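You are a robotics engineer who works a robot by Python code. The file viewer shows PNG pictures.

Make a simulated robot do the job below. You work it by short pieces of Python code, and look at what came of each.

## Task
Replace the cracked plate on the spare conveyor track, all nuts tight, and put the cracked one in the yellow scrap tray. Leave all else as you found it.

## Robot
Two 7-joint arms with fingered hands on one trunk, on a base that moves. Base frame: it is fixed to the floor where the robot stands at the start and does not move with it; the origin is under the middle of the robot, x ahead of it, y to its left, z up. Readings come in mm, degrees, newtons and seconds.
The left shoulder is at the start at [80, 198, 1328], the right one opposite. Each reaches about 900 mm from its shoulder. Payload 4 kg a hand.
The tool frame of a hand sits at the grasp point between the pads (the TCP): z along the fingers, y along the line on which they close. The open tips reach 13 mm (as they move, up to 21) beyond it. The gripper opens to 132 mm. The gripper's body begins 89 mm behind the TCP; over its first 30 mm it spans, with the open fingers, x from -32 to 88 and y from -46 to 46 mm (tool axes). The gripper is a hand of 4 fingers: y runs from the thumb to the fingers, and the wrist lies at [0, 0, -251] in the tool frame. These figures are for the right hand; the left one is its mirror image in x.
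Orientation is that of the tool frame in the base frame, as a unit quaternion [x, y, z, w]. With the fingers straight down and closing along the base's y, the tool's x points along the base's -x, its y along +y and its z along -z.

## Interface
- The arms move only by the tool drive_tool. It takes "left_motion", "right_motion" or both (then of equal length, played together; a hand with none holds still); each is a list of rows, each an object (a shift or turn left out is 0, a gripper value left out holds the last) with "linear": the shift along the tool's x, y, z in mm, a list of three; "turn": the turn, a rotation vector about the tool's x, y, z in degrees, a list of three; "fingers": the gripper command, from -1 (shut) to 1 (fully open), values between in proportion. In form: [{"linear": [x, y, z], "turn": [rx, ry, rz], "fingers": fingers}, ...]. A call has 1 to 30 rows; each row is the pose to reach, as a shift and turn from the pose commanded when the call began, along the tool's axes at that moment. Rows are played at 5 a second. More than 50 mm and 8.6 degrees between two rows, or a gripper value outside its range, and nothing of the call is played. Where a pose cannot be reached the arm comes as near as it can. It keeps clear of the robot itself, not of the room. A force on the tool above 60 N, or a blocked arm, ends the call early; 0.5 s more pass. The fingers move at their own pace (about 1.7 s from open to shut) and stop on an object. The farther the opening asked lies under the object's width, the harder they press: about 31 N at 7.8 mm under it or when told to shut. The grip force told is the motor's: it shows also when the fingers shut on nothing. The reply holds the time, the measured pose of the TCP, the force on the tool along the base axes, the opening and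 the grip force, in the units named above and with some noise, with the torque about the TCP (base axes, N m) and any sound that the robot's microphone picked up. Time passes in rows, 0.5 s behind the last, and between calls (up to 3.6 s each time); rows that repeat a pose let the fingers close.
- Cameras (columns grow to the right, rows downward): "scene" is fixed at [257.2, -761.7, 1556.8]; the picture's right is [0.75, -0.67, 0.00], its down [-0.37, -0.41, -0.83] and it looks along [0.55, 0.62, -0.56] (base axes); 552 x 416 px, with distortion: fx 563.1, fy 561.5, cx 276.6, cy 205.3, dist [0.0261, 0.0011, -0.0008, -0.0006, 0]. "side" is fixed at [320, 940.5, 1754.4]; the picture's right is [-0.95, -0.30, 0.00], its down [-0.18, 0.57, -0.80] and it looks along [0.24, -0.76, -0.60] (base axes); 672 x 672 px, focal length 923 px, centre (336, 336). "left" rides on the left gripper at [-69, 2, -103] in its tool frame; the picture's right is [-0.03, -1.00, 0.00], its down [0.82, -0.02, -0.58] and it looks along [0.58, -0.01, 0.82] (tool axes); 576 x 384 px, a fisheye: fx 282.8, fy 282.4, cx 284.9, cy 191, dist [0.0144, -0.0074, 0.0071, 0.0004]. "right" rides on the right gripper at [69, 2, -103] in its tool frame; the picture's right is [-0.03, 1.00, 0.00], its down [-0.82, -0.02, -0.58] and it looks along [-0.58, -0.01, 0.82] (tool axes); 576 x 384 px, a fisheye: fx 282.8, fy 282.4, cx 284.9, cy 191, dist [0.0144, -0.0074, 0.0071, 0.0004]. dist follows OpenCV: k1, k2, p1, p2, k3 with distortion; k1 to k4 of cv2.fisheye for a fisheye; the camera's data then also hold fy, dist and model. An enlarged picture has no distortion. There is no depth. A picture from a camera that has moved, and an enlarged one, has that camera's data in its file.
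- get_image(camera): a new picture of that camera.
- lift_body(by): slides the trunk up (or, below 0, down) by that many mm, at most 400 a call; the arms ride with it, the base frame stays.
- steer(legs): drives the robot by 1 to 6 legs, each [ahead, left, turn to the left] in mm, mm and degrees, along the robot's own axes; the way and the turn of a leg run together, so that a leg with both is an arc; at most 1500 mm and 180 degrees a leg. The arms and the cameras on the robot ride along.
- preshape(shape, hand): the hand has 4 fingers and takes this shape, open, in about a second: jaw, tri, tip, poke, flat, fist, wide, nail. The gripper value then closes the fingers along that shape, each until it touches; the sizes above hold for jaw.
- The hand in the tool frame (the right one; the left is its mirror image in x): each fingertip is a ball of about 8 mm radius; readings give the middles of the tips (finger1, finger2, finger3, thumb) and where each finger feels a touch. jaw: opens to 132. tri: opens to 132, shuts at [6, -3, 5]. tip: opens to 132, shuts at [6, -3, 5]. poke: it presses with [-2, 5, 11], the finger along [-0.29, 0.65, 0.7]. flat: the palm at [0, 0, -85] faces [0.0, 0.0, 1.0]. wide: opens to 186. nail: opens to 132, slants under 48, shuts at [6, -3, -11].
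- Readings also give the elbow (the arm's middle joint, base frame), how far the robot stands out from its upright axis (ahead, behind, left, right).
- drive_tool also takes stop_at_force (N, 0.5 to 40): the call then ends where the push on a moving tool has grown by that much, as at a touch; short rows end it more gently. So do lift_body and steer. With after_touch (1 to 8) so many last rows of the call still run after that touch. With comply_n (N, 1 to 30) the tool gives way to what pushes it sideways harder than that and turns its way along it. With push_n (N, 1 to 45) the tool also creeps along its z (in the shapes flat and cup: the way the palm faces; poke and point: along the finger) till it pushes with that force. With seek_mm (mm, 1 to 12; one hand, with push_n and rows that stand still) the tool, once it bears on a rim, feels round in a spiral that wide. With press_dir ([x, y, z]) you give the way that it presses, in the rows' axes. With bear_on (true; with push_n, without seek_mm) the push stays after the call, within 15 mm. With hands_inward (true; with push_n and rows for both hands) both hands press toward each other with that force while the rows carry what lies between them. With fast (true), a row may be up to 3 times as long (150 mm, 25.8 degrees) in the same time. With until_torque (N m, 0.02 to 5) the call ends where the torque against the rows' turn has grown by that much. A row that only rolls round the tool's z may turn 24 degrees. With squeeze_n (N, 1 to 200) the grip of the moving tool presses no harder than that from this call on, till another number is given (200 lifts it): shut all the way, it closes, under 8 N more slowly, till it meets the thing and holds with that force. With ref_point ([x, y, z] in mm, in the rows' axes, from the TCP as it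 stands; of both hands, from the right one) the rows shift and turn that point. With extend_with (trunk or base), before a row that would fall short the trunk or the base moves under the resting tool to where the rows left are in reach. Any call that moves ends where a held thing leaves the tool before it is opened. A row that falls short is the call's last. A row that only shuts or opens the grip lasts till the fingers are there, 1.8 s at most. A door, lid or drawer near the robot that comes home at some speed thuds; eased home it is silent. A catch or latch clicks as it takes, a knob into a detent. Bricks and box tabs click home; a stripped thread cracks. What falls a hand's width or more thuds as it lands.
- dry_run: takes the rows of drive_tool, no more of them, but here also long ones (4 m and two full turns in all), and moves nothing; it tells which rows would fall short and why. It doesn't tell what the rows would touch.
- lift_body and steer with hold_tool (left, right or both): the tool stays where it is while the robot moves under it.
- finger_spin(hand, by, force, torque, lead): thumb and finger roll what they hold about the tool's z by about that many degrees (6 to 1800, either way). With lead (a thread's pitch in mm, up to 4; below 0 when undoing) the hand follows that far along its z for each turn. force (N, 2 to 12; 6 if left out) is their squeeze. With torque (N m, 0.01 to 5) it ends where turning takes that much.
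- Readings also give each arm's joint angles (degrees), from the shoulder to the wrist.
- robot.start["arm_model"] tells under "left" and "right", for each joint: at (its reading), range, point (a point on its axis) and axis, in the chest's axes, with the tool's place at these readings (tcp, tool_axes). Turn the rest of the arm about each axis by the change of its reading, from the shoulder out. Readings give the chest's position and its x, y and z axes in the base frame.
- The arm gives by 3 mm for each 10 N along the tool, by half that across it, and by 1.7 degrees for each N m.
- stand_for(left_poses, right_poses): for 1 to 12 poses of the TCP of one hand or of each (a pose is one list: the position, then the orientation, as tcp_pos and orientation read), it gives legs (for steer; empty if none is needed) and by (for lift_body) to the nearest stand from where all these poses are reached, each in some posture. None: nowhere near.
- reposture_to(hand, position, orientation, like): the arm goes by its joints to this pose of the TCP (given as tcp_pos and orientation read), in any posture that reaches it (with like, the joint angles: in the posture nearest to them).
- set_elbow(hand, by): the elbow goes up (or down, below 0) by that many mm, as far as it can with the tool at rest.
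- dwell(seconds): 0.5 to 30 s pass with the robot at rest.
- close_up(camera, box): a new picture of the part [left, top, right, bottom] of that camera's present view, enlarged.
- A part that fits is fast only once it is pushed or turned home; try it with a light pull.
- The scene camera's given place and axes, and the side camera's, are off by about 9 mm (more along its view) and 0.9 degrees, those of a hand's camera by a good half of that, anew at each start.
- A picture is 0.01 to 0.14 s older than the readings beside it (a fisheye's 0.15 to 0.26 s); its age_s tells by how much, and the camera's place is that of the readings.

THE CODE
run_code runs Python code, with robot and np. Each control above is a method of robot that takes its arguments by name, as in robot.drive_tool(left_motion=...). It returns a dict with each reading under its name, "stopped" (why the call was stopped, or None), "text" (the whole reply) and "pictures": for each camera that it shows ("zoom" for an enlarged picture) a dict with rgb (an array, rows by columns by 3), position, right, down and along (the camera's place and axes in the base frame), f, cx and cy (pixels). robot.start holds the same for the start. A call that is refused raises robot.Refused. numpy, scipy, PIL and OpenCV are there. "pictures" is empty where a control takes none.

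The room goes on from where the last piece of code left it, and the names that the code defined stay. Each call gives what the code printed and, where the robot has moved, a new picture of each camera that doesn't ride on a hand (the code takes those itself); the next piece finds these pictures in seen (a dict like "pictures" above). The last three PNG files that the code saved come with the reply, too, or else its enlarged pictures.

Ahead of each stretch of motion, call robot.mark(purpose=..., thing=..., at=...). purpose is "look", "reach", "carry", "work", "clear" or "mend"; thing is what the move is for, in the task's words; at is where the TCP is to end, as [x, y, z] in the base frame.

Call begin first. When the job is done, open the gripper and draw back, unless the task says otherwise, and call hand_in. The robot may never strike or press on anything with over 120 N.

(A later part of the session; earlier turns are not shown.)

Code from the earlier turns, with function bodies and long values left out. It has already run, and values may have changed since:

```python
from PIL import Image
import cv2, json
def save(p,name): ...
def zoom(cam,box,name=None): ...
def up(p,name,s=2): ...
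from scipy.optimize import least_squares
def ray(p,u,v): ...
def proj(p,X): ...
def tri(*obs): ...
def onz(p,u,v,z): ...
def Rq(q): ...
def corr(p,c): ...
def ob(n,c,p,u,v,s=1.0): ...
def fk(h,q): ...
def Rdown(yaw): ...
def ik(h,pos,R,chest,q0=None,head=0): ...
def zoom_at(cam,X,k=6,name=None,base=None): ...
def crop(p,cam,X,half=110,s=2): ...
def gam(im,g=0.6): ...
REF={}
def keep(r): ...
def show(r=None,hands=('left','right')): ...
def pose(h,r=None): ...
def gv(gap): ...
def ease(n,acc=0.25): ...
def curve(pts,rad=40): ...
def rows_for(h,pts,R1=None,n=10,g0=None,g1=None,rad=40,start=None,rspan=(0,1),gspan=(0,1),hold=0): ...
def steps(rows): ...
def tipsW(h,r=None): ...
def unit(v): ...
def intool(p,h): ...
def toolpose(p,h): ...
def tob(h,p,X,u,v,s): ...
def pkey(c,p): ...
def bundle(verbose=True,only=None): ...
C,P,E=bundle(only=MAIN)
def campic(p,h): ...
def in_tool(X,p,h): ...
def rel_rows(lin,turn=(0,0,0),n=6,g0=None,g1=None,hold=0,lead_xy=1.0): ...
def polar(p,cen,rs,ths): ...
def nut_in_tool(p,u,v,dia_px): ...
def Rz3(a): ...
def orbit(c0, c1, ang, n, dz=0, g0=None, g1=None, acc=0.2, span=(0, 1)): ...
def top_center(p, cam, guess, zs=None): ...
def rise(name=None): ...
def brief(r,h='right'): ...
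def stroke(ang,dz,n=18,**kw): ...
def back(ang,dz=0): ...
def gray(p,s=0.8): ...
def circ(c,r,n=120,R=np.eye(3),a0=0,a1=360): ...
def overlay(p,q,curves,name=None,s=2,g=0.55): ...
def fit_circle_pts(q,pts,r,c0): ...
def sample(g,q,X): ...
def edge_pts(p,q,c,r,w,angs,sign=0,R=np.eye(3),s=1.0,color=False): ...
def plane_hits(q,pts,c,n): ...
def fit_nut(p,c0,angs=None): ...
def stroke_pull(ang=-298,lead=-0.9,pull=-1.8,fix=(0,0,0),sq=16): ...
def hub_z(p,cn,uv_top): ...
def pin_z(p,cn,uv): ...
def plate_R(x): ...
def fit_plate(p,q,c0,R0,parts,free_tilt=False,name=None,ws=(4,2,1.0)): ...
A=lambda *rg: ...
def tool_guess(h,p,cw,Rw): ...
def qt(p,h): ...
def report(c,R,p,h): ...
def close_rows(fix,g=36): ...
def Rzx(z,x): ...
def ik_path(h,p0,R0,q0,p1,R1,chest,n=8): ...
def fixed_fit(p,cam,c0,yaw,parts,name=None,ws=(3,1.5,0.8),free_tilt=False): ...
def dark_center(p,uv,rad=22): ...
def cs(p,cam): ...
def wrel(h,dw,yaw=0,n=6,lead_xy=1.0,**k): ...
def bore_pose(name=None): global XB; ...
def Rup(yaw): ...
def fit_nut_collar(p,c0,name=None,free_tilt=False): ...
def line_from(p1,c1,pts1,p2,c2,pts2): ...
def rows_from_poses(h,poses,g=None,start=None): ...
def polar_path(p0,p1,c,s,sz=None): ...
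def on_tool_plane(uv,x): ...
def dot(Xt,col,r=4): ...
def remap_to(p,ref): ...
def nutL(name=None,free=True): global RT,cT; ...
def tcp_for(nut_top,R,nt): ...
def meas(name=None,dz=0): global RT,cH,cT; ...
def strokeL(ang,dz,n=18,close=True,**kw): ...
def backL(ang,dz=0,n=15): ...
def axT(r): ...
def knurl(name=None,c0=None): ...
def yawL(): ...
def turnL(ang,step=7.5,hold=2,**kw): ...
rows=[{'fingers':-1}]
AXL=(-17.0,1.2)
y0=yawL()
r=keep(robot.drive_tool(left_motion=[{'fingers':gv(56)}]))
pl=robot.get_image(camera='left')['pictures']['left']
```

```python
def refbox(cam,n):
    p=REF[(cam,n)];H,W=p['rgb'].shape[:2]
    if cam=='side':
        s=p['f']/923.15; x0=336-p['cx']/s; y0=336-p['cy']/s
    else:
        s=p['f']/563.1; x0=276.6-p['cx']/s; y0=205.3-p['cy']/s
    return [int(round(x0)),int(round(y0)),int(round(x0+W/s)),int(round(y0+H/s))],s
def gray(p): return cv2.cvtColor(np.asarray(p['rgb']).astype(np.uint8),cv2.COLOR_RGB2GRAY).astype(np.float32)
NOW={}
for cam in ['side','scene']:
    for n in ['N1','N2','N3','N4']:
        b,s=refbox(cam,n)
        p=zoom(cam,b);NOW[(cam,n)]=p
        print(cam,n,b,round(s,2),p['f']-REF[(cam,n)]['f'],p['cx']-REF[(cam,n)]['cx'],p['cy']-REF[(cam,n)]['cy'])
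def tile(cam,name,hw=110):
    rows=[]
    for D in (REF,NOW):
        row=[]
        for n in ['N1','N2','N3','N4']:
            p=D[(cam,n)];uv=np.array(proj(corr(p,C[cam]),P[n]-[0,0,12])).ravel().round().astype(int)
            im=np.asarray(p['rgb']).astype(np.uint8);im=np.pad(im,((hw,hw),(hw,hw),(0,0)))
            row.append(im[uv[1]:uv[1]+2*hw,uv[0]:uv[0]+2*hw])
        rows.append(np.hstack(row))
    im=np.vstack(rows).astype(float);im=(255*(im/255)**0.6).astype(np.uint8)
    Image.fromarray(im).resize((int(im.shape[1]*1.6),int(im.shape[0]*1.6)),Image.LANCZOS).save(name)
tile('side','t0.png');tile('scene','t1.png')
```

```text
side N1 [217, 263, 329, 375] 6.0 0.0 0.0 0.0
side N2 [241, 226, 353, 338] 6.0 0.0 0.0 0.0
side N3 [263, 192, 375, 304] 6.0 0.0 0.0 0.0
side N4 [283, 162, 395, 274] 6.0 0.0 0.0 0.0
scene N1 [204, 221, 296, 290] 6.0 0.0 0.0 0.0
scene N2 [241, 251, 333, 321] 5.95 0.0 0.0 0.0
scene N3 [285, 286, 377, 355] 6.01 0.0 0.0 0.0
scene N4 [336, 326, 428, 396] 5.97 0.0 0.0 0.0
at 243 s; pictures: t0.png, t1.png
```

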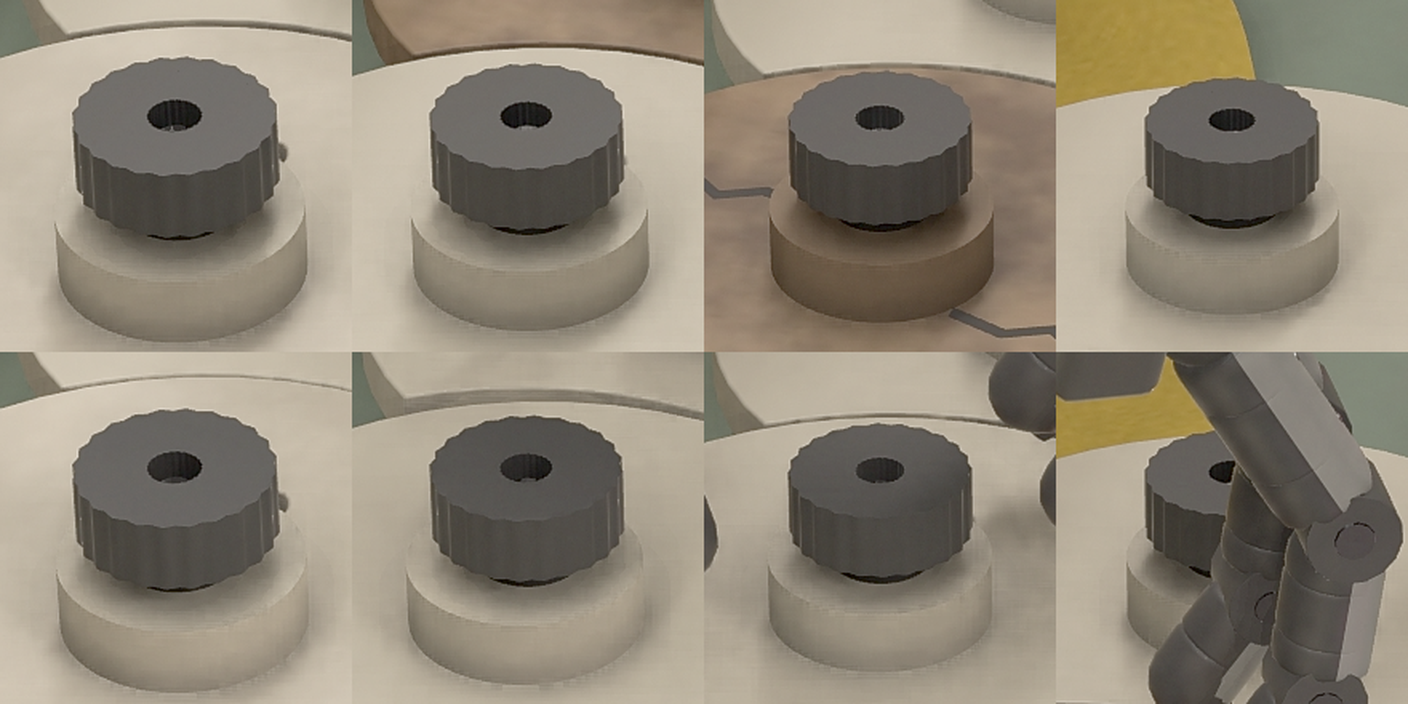

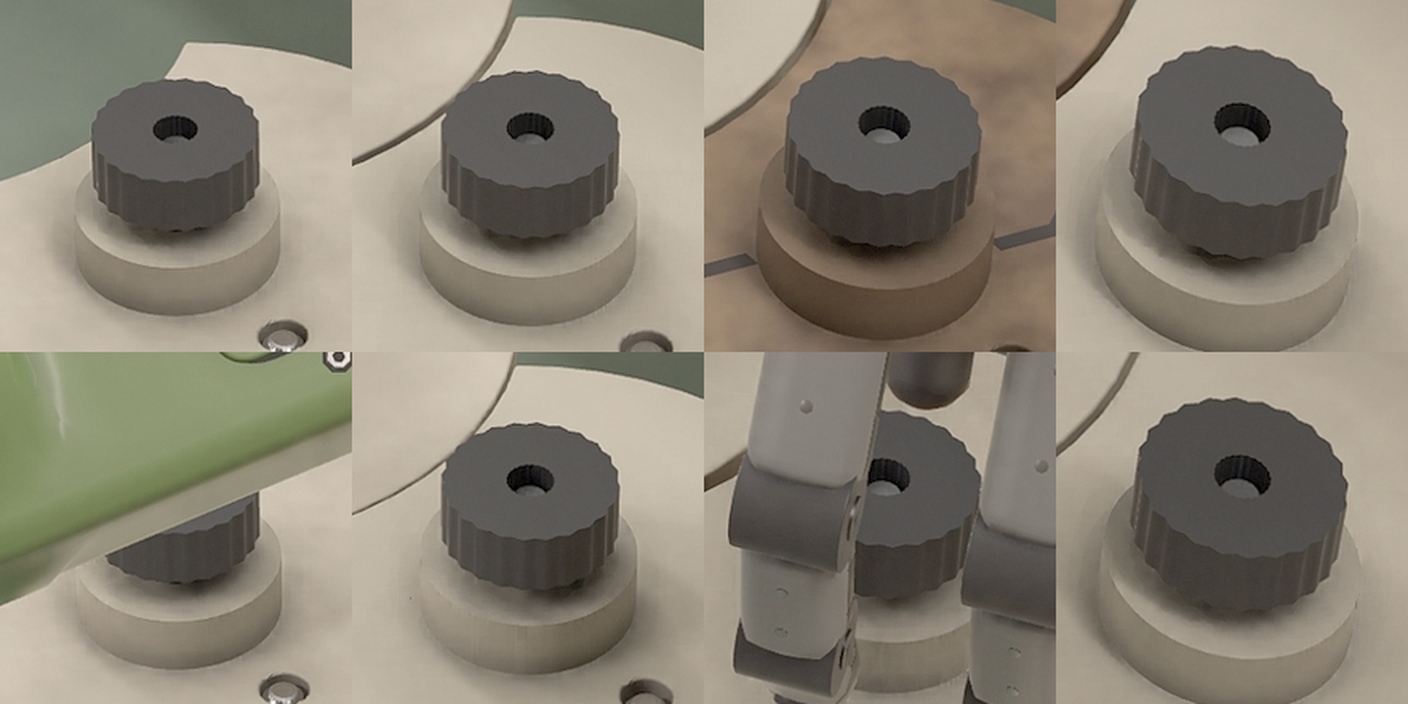

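```python
def nutfit(p,cam,n,angs_top,angs_bot):
    q=corr(p,C[cam]); c=np.array(P[n],float); I=np.eye(3); o=q['position']
    res={}
    for nm,dz,r,angs,w in [('bore',0,4.35,np.arange(0,360,6.),0.7),('top',0,16.1,angs_top,0.9),('bot',-12,16.1,angs_bot,0.9)]:
        cc=c+[0,0,dz]
        pts,stg=edge_pts(p,q,cc,r,w,np.array(angs,float),R=I)
        D=np.array([ray(q,float(u),float(v))[1] for u,v in pts]); X=o+D*((cc[2]-o[2])/D[:,2])[:,None]-cc
        a=np.arctan2(X[:,1],X[:,0]); rr=np.hypot(X[:,0],X[:,1])
        res[nm]=(np.array(angs,float),rr,a)
    return res
for cam,at,ab,los in [('side',np.arange(185,390,1.),np.arange(40,175,1.),107),('scene',np.arange(-25,60,1.),np.arange(200,300,1.),220)]:
    for n in ['N1','N2','N3','N4']:
        if (cam,n) in [('side','N4'),('scene','N1')]: continue
        out=[]
        for D in (REF,NOW):
            f=nutfit(D[(cam,n)],cam,n,at,ab);o=[]
            # bore centre
            _,rr,a=f['bore'];s=least_squares(lambda x:rr-x[2]-x[0]*np.cos(a)-x[1]*np.sin(a),[0,0,4.3],loss='cauchy',f_scale=0.1).x
            e=np.array([np.cos(np.radians(los+180)),np.sin(np.radians(los+180))])
            o+=[s[:2]@e]
            for nm in ['top','bot']:
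                _,rr,a=f[nm];A=np.c_[np.ones_like(a),np.cos(24*a),np.sin(24*a)]
                k=least_squares(lambda x:A@x-rr,[16.1,0,0],loss='cauchy',f_scale=0.15).x
                o+=[k[0],np.degrees(np.arctan2(k[2],k[1]))/24,np.hypot(k[1],k[2])]
            out.append(o)
        out=np.array(out);print(cam,n,'ref',out[0],'diff',out[1]-out[0])
```

```text
side N1 ref [ 0.08 16.04 -1.59  0.23 16.18 -2.05  0.35] diff [ 0.08  0.01  0.1  -0.   -0.18  1.3  -0.15]
side N2 ref [ 0.17 16.1  -1.13  0.2  16.07 -2.18  0.23] diff [-0.01 -0.01  0.14  0.01 -0.09 -0.27  0.01]
side N3 ref [ 0.16 16.04 -1.53  0.2  15.96 -1.94  0.19] diff [-0.08 -0.06  6.03  0.03  0.13  5.72  0.03]
scene N2 ref [-0.15 15.92 -2.15  0.25 16.16 -1.76  0.22] diff [-0.03 -0.    0.12 -0.    0.04  0.25  0.02]
scene N3 ref [ 0.   15.96 -1.2   0.23 16.04 -3.    0.2 ] diff [-0.09 -0.05  5.97 -0.02  0.04  6.34  0.03]
scene N4 ref [-0.12 16.02 -2.16  0.23 16.25 -1.37  0.25] diff [-0.01  0.    0.05  0.01  0.03  0.14 -0.02]
at 243 s; pictures: none, as the robot has not moved
```

```python
pL,RLn=pose('left');pR,RRn=pose('right')
endL=[610,-270,1070];endR=[615,-616,1275]
rl=rows_for('left',[[pL[0],pL[1],1005],endL],None,n=13,g0=gv(56),g1=1,rad=35,gspan=(0.2,1))
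rr=rows_for('right',[endR],None,n=13,g0=gv(21),g1=1)
print(steps(rl),steps(rr))
for x in rl: print((pL+RLn@np.array(x['linear'])).round(0),x['fingers'])
print(robot.dry_run(left_motion=rl,right_motion=rr)['text'])
```

```text
(np.float64(25.2), np.float64(0.0)) (np.float64(8.6), np.float64(0.0))
[ 760. -363.  933.] -0.152
[ 760. -363.  946.] -0.152
[ 760. -363.  968.] -0.152
[ 756. -360.  992.] -0.071
[ 742. -352. 1011.] 0.069
[ 723. -340. 1021.] 0.21
[ 703. -327. 1030.] 0.351
[ 683. -315. 1039.] 0.491
[ 663. -303. 1047.] 0.632
[ 643. -290. 1056.] 0.772
[ 625. -279. 1064.] 0.895
[ 614. -273. 1068.] 0.969
[ 610. -270. 1070.] 1.0
left hand would fall short: row 11, 12, 13 (row 11: joint 3, 6 at its end (1 is at the shoulder); short by 6.0 mm and 0.0 degrees; the last pose is in reach with the trunk moved by 50.0 mm; with extend_with the robot looks for a place from which the rows are in reach)
left fingertips at the last pose, as now bent (base frame): [[570.0, -273.0, 1065.0], [588.0, -304.0, 1065.0], [651.0, -269.0, 1065.0], [634.0, -237.0, 1065.0]]
right fingertips at the last pose, as now bent (base frame): [[596.0, -599.0, 1279.0], [596.0, -635.0, 1279.0], [633.0, -635.0, 1280.0], [634.0, -599.0, 1280.0]]
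at 243 s; pictures: scene, side
```

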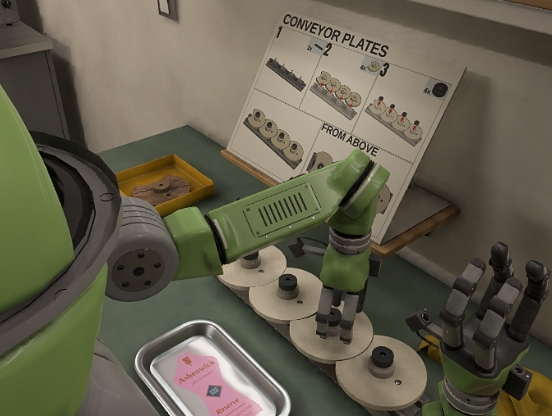

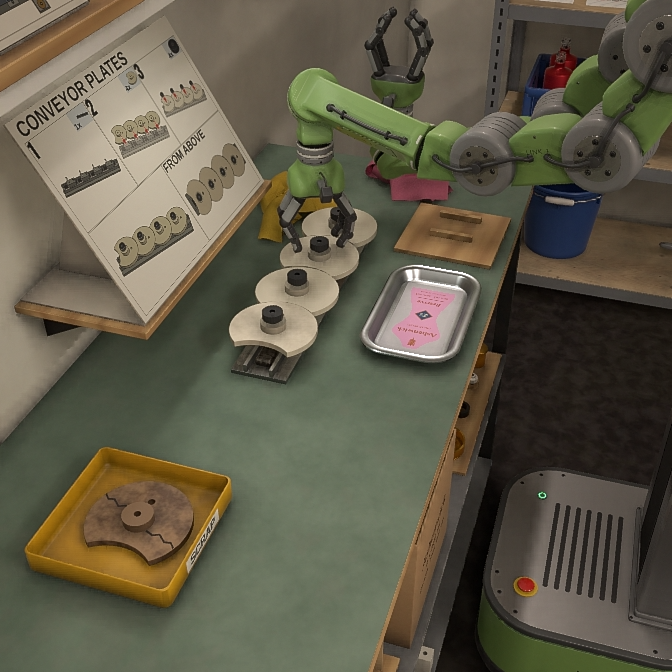

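```python
endL=[655,-310,1050]
rl=rows_for('left',[[pL[0],pL[1],1005],endL],None,n=11,g0=gv(56),g1=1,rad=35,gspan=(0.25,1))
rr=rows_for('right',[endR],None,n=11,g0=gv(21),g1=1)
t=robot.dry_run(left_motion=rl,right_motion=rr)['text'];print(t)
if 'fall short' not in t:
    robot.mark(purpose='clear',thing='conveyor track',at=endL)
    r=keep(robot.drive_tool(left_motion=rl,right_motion=rr));show(r)
    zoom('side',[215,170,400,395],'f0.png')
    zoom('scene',[200,220,440,416],'f1.png')
    zoom('side',[15,435,245,615],'f2.png')
```

```text
every row is in reach
left fingertips at the last pose, as now bent (base frame): [[615.0, -313.0, 1045.0], [633.0, -344.0, 1045.0], [696.0, -309.0, 1045.0], [679.0, -277.0, 1045.0]]
right fingertips at the last pose, as now bent (base frame): [[596.0, -599.0, 1279.0], [596.0, -635.0, 1279.0], [633.0, -635.0, 1280.0], [634.0, -599.0, 1280.0]]
t 245.9 stopped None base [169.8, -408.8, -0.5] chest [171.4, -408.7, 1378.3]
  left [655.2, -312.0, 1050.7] rpy [  0.16  -0.04 118.92] F [0.4, 0.1, 0.5] T [-0.03, -0.02, 0.02] gap 131.9 grip 0.0
    q [-13.5, -16.2, 89.2, 42.5, 113.4, 155.6, -23.6] elbow [370.6, -241.7, 1203.4] tips [[-18.1, 74.1, 6.0], [18.2, 73.4, 5.7], [18.4, -74.1, 6.7], [-17.6, -73.7, 5.9]]
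  right [614.0, -616.4, 1274.1] rpy [-179.59   -0.08  -90.16] F [0.1, -0.3, -0.9] T [-0.01, 0.03, -0.01] gap 131.8 grip 0.1
    q [1.3, -3.4, 15.7, 78.6, -35.1, 108.9, -33.2] elbow [306.0, -607.9, 1052.6] tips [[17.5, 74.1, 4.8], [-18.6, 74.8, 5.3], [-18.0, -74.1, 5.7], [18.3, -73.8, 5.4]]
  extra {"left joints allow a turn about the tool's z of": [150.0, -200.0], "right joints allow a turn about the tool's z of": [210.0, -140.0]}
at 246 s; pictures: scene, side, f0.png, f1.png, f2.png
```

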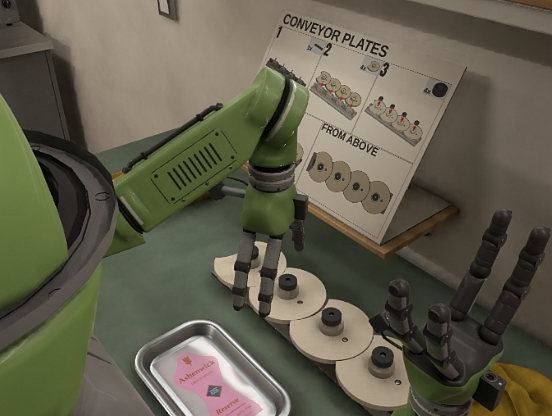

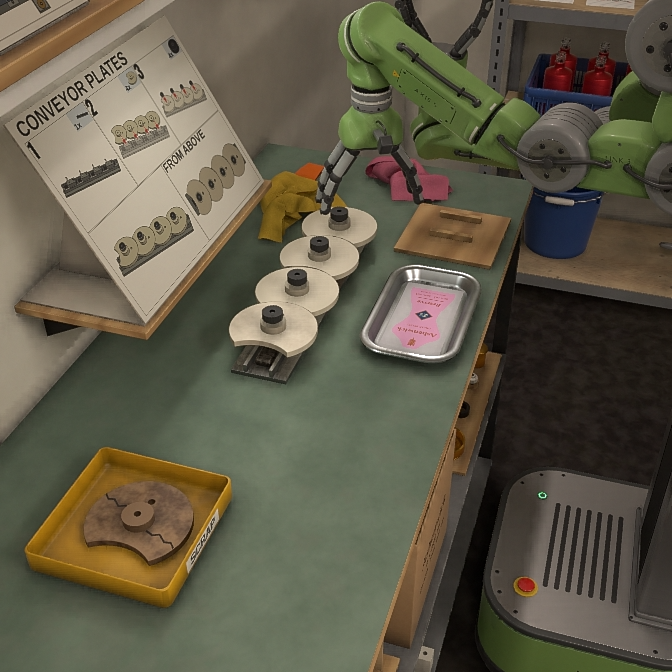

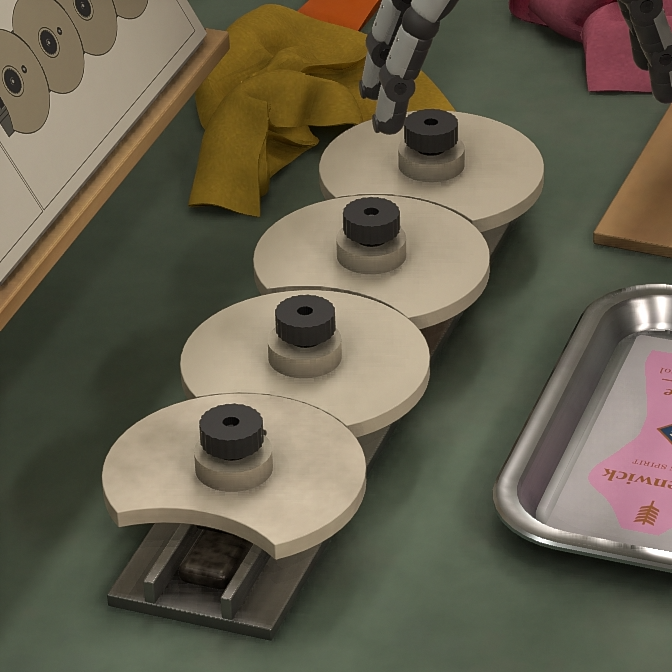

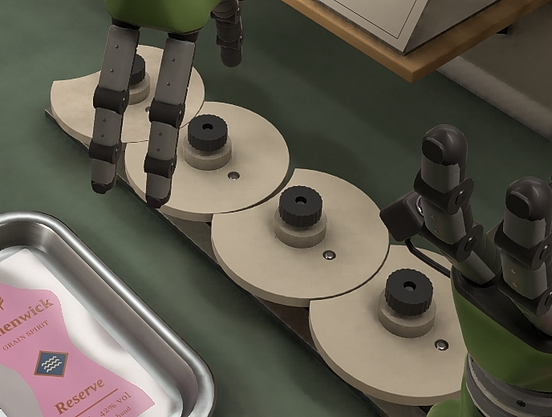

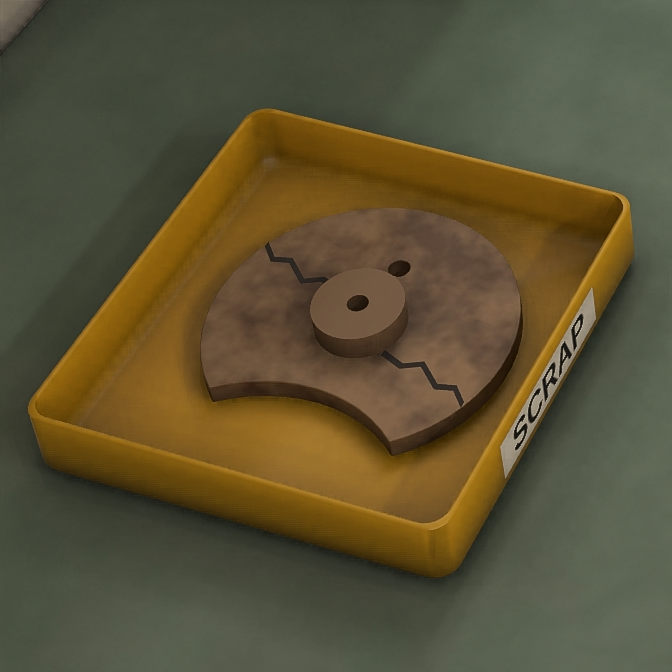

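```python
print('rise',rise()[:2])
a=np.asarray(robot.start['pictures']['side']['rgb']).astype(np.uint8)
b=np.asarray(robot.get_image(camera='side')['pictures']['side']['rgb']).astype(np.uint8)
Image.fromarray(np.hstack([a,b])).save('cmp.png')
d=np.abs(cv2.GaussianBlur(a.astype(np.float32),(0,0),1)*(b.mean()/a.mean())-cv2.GaussianBlur(b.astype(np.float32),(0,0),1)).max(2)
Image.fromarray(np.clip(d*4,0,255).astype(np.uint8)).save('diff.png')
```

```text
rise (np.float64(-0.1), 10.6)
at 246 s; pictures: cmp.png, diff.png
```

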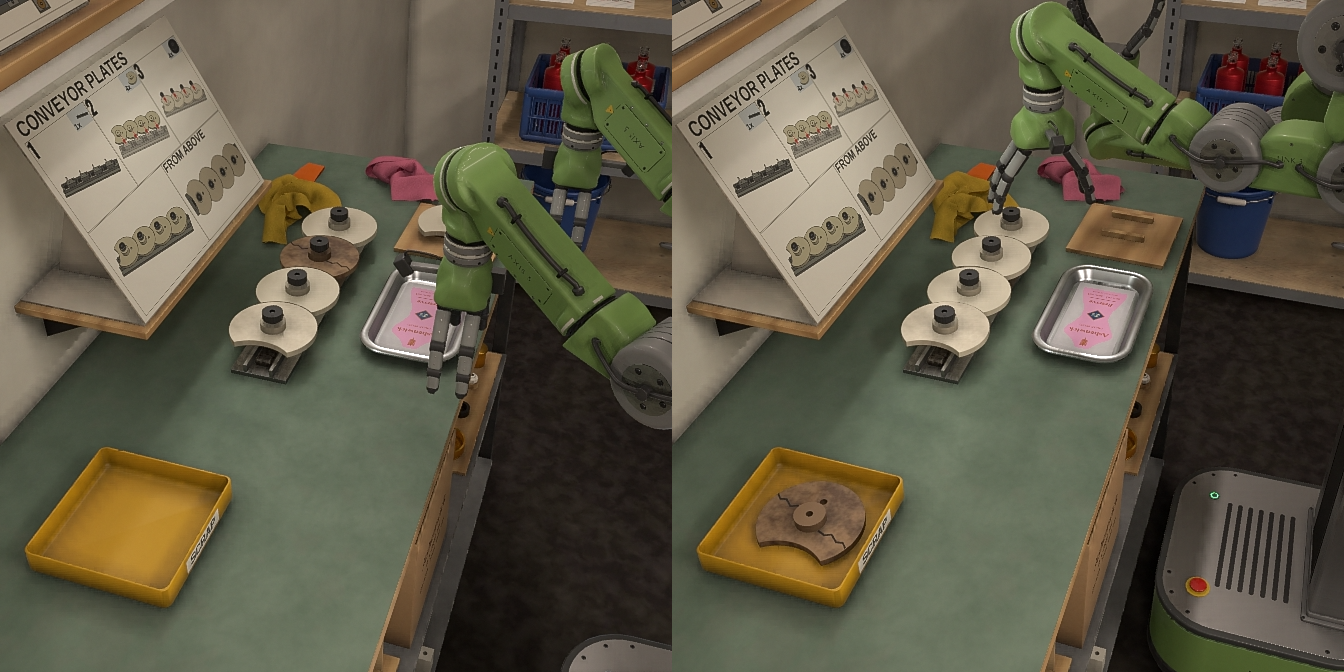

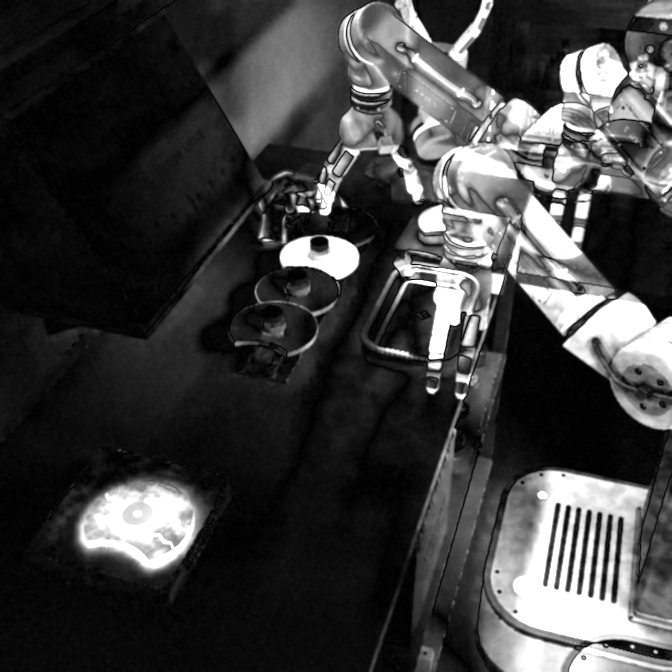

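Request:
hand_in()

```text
Handed in.
```

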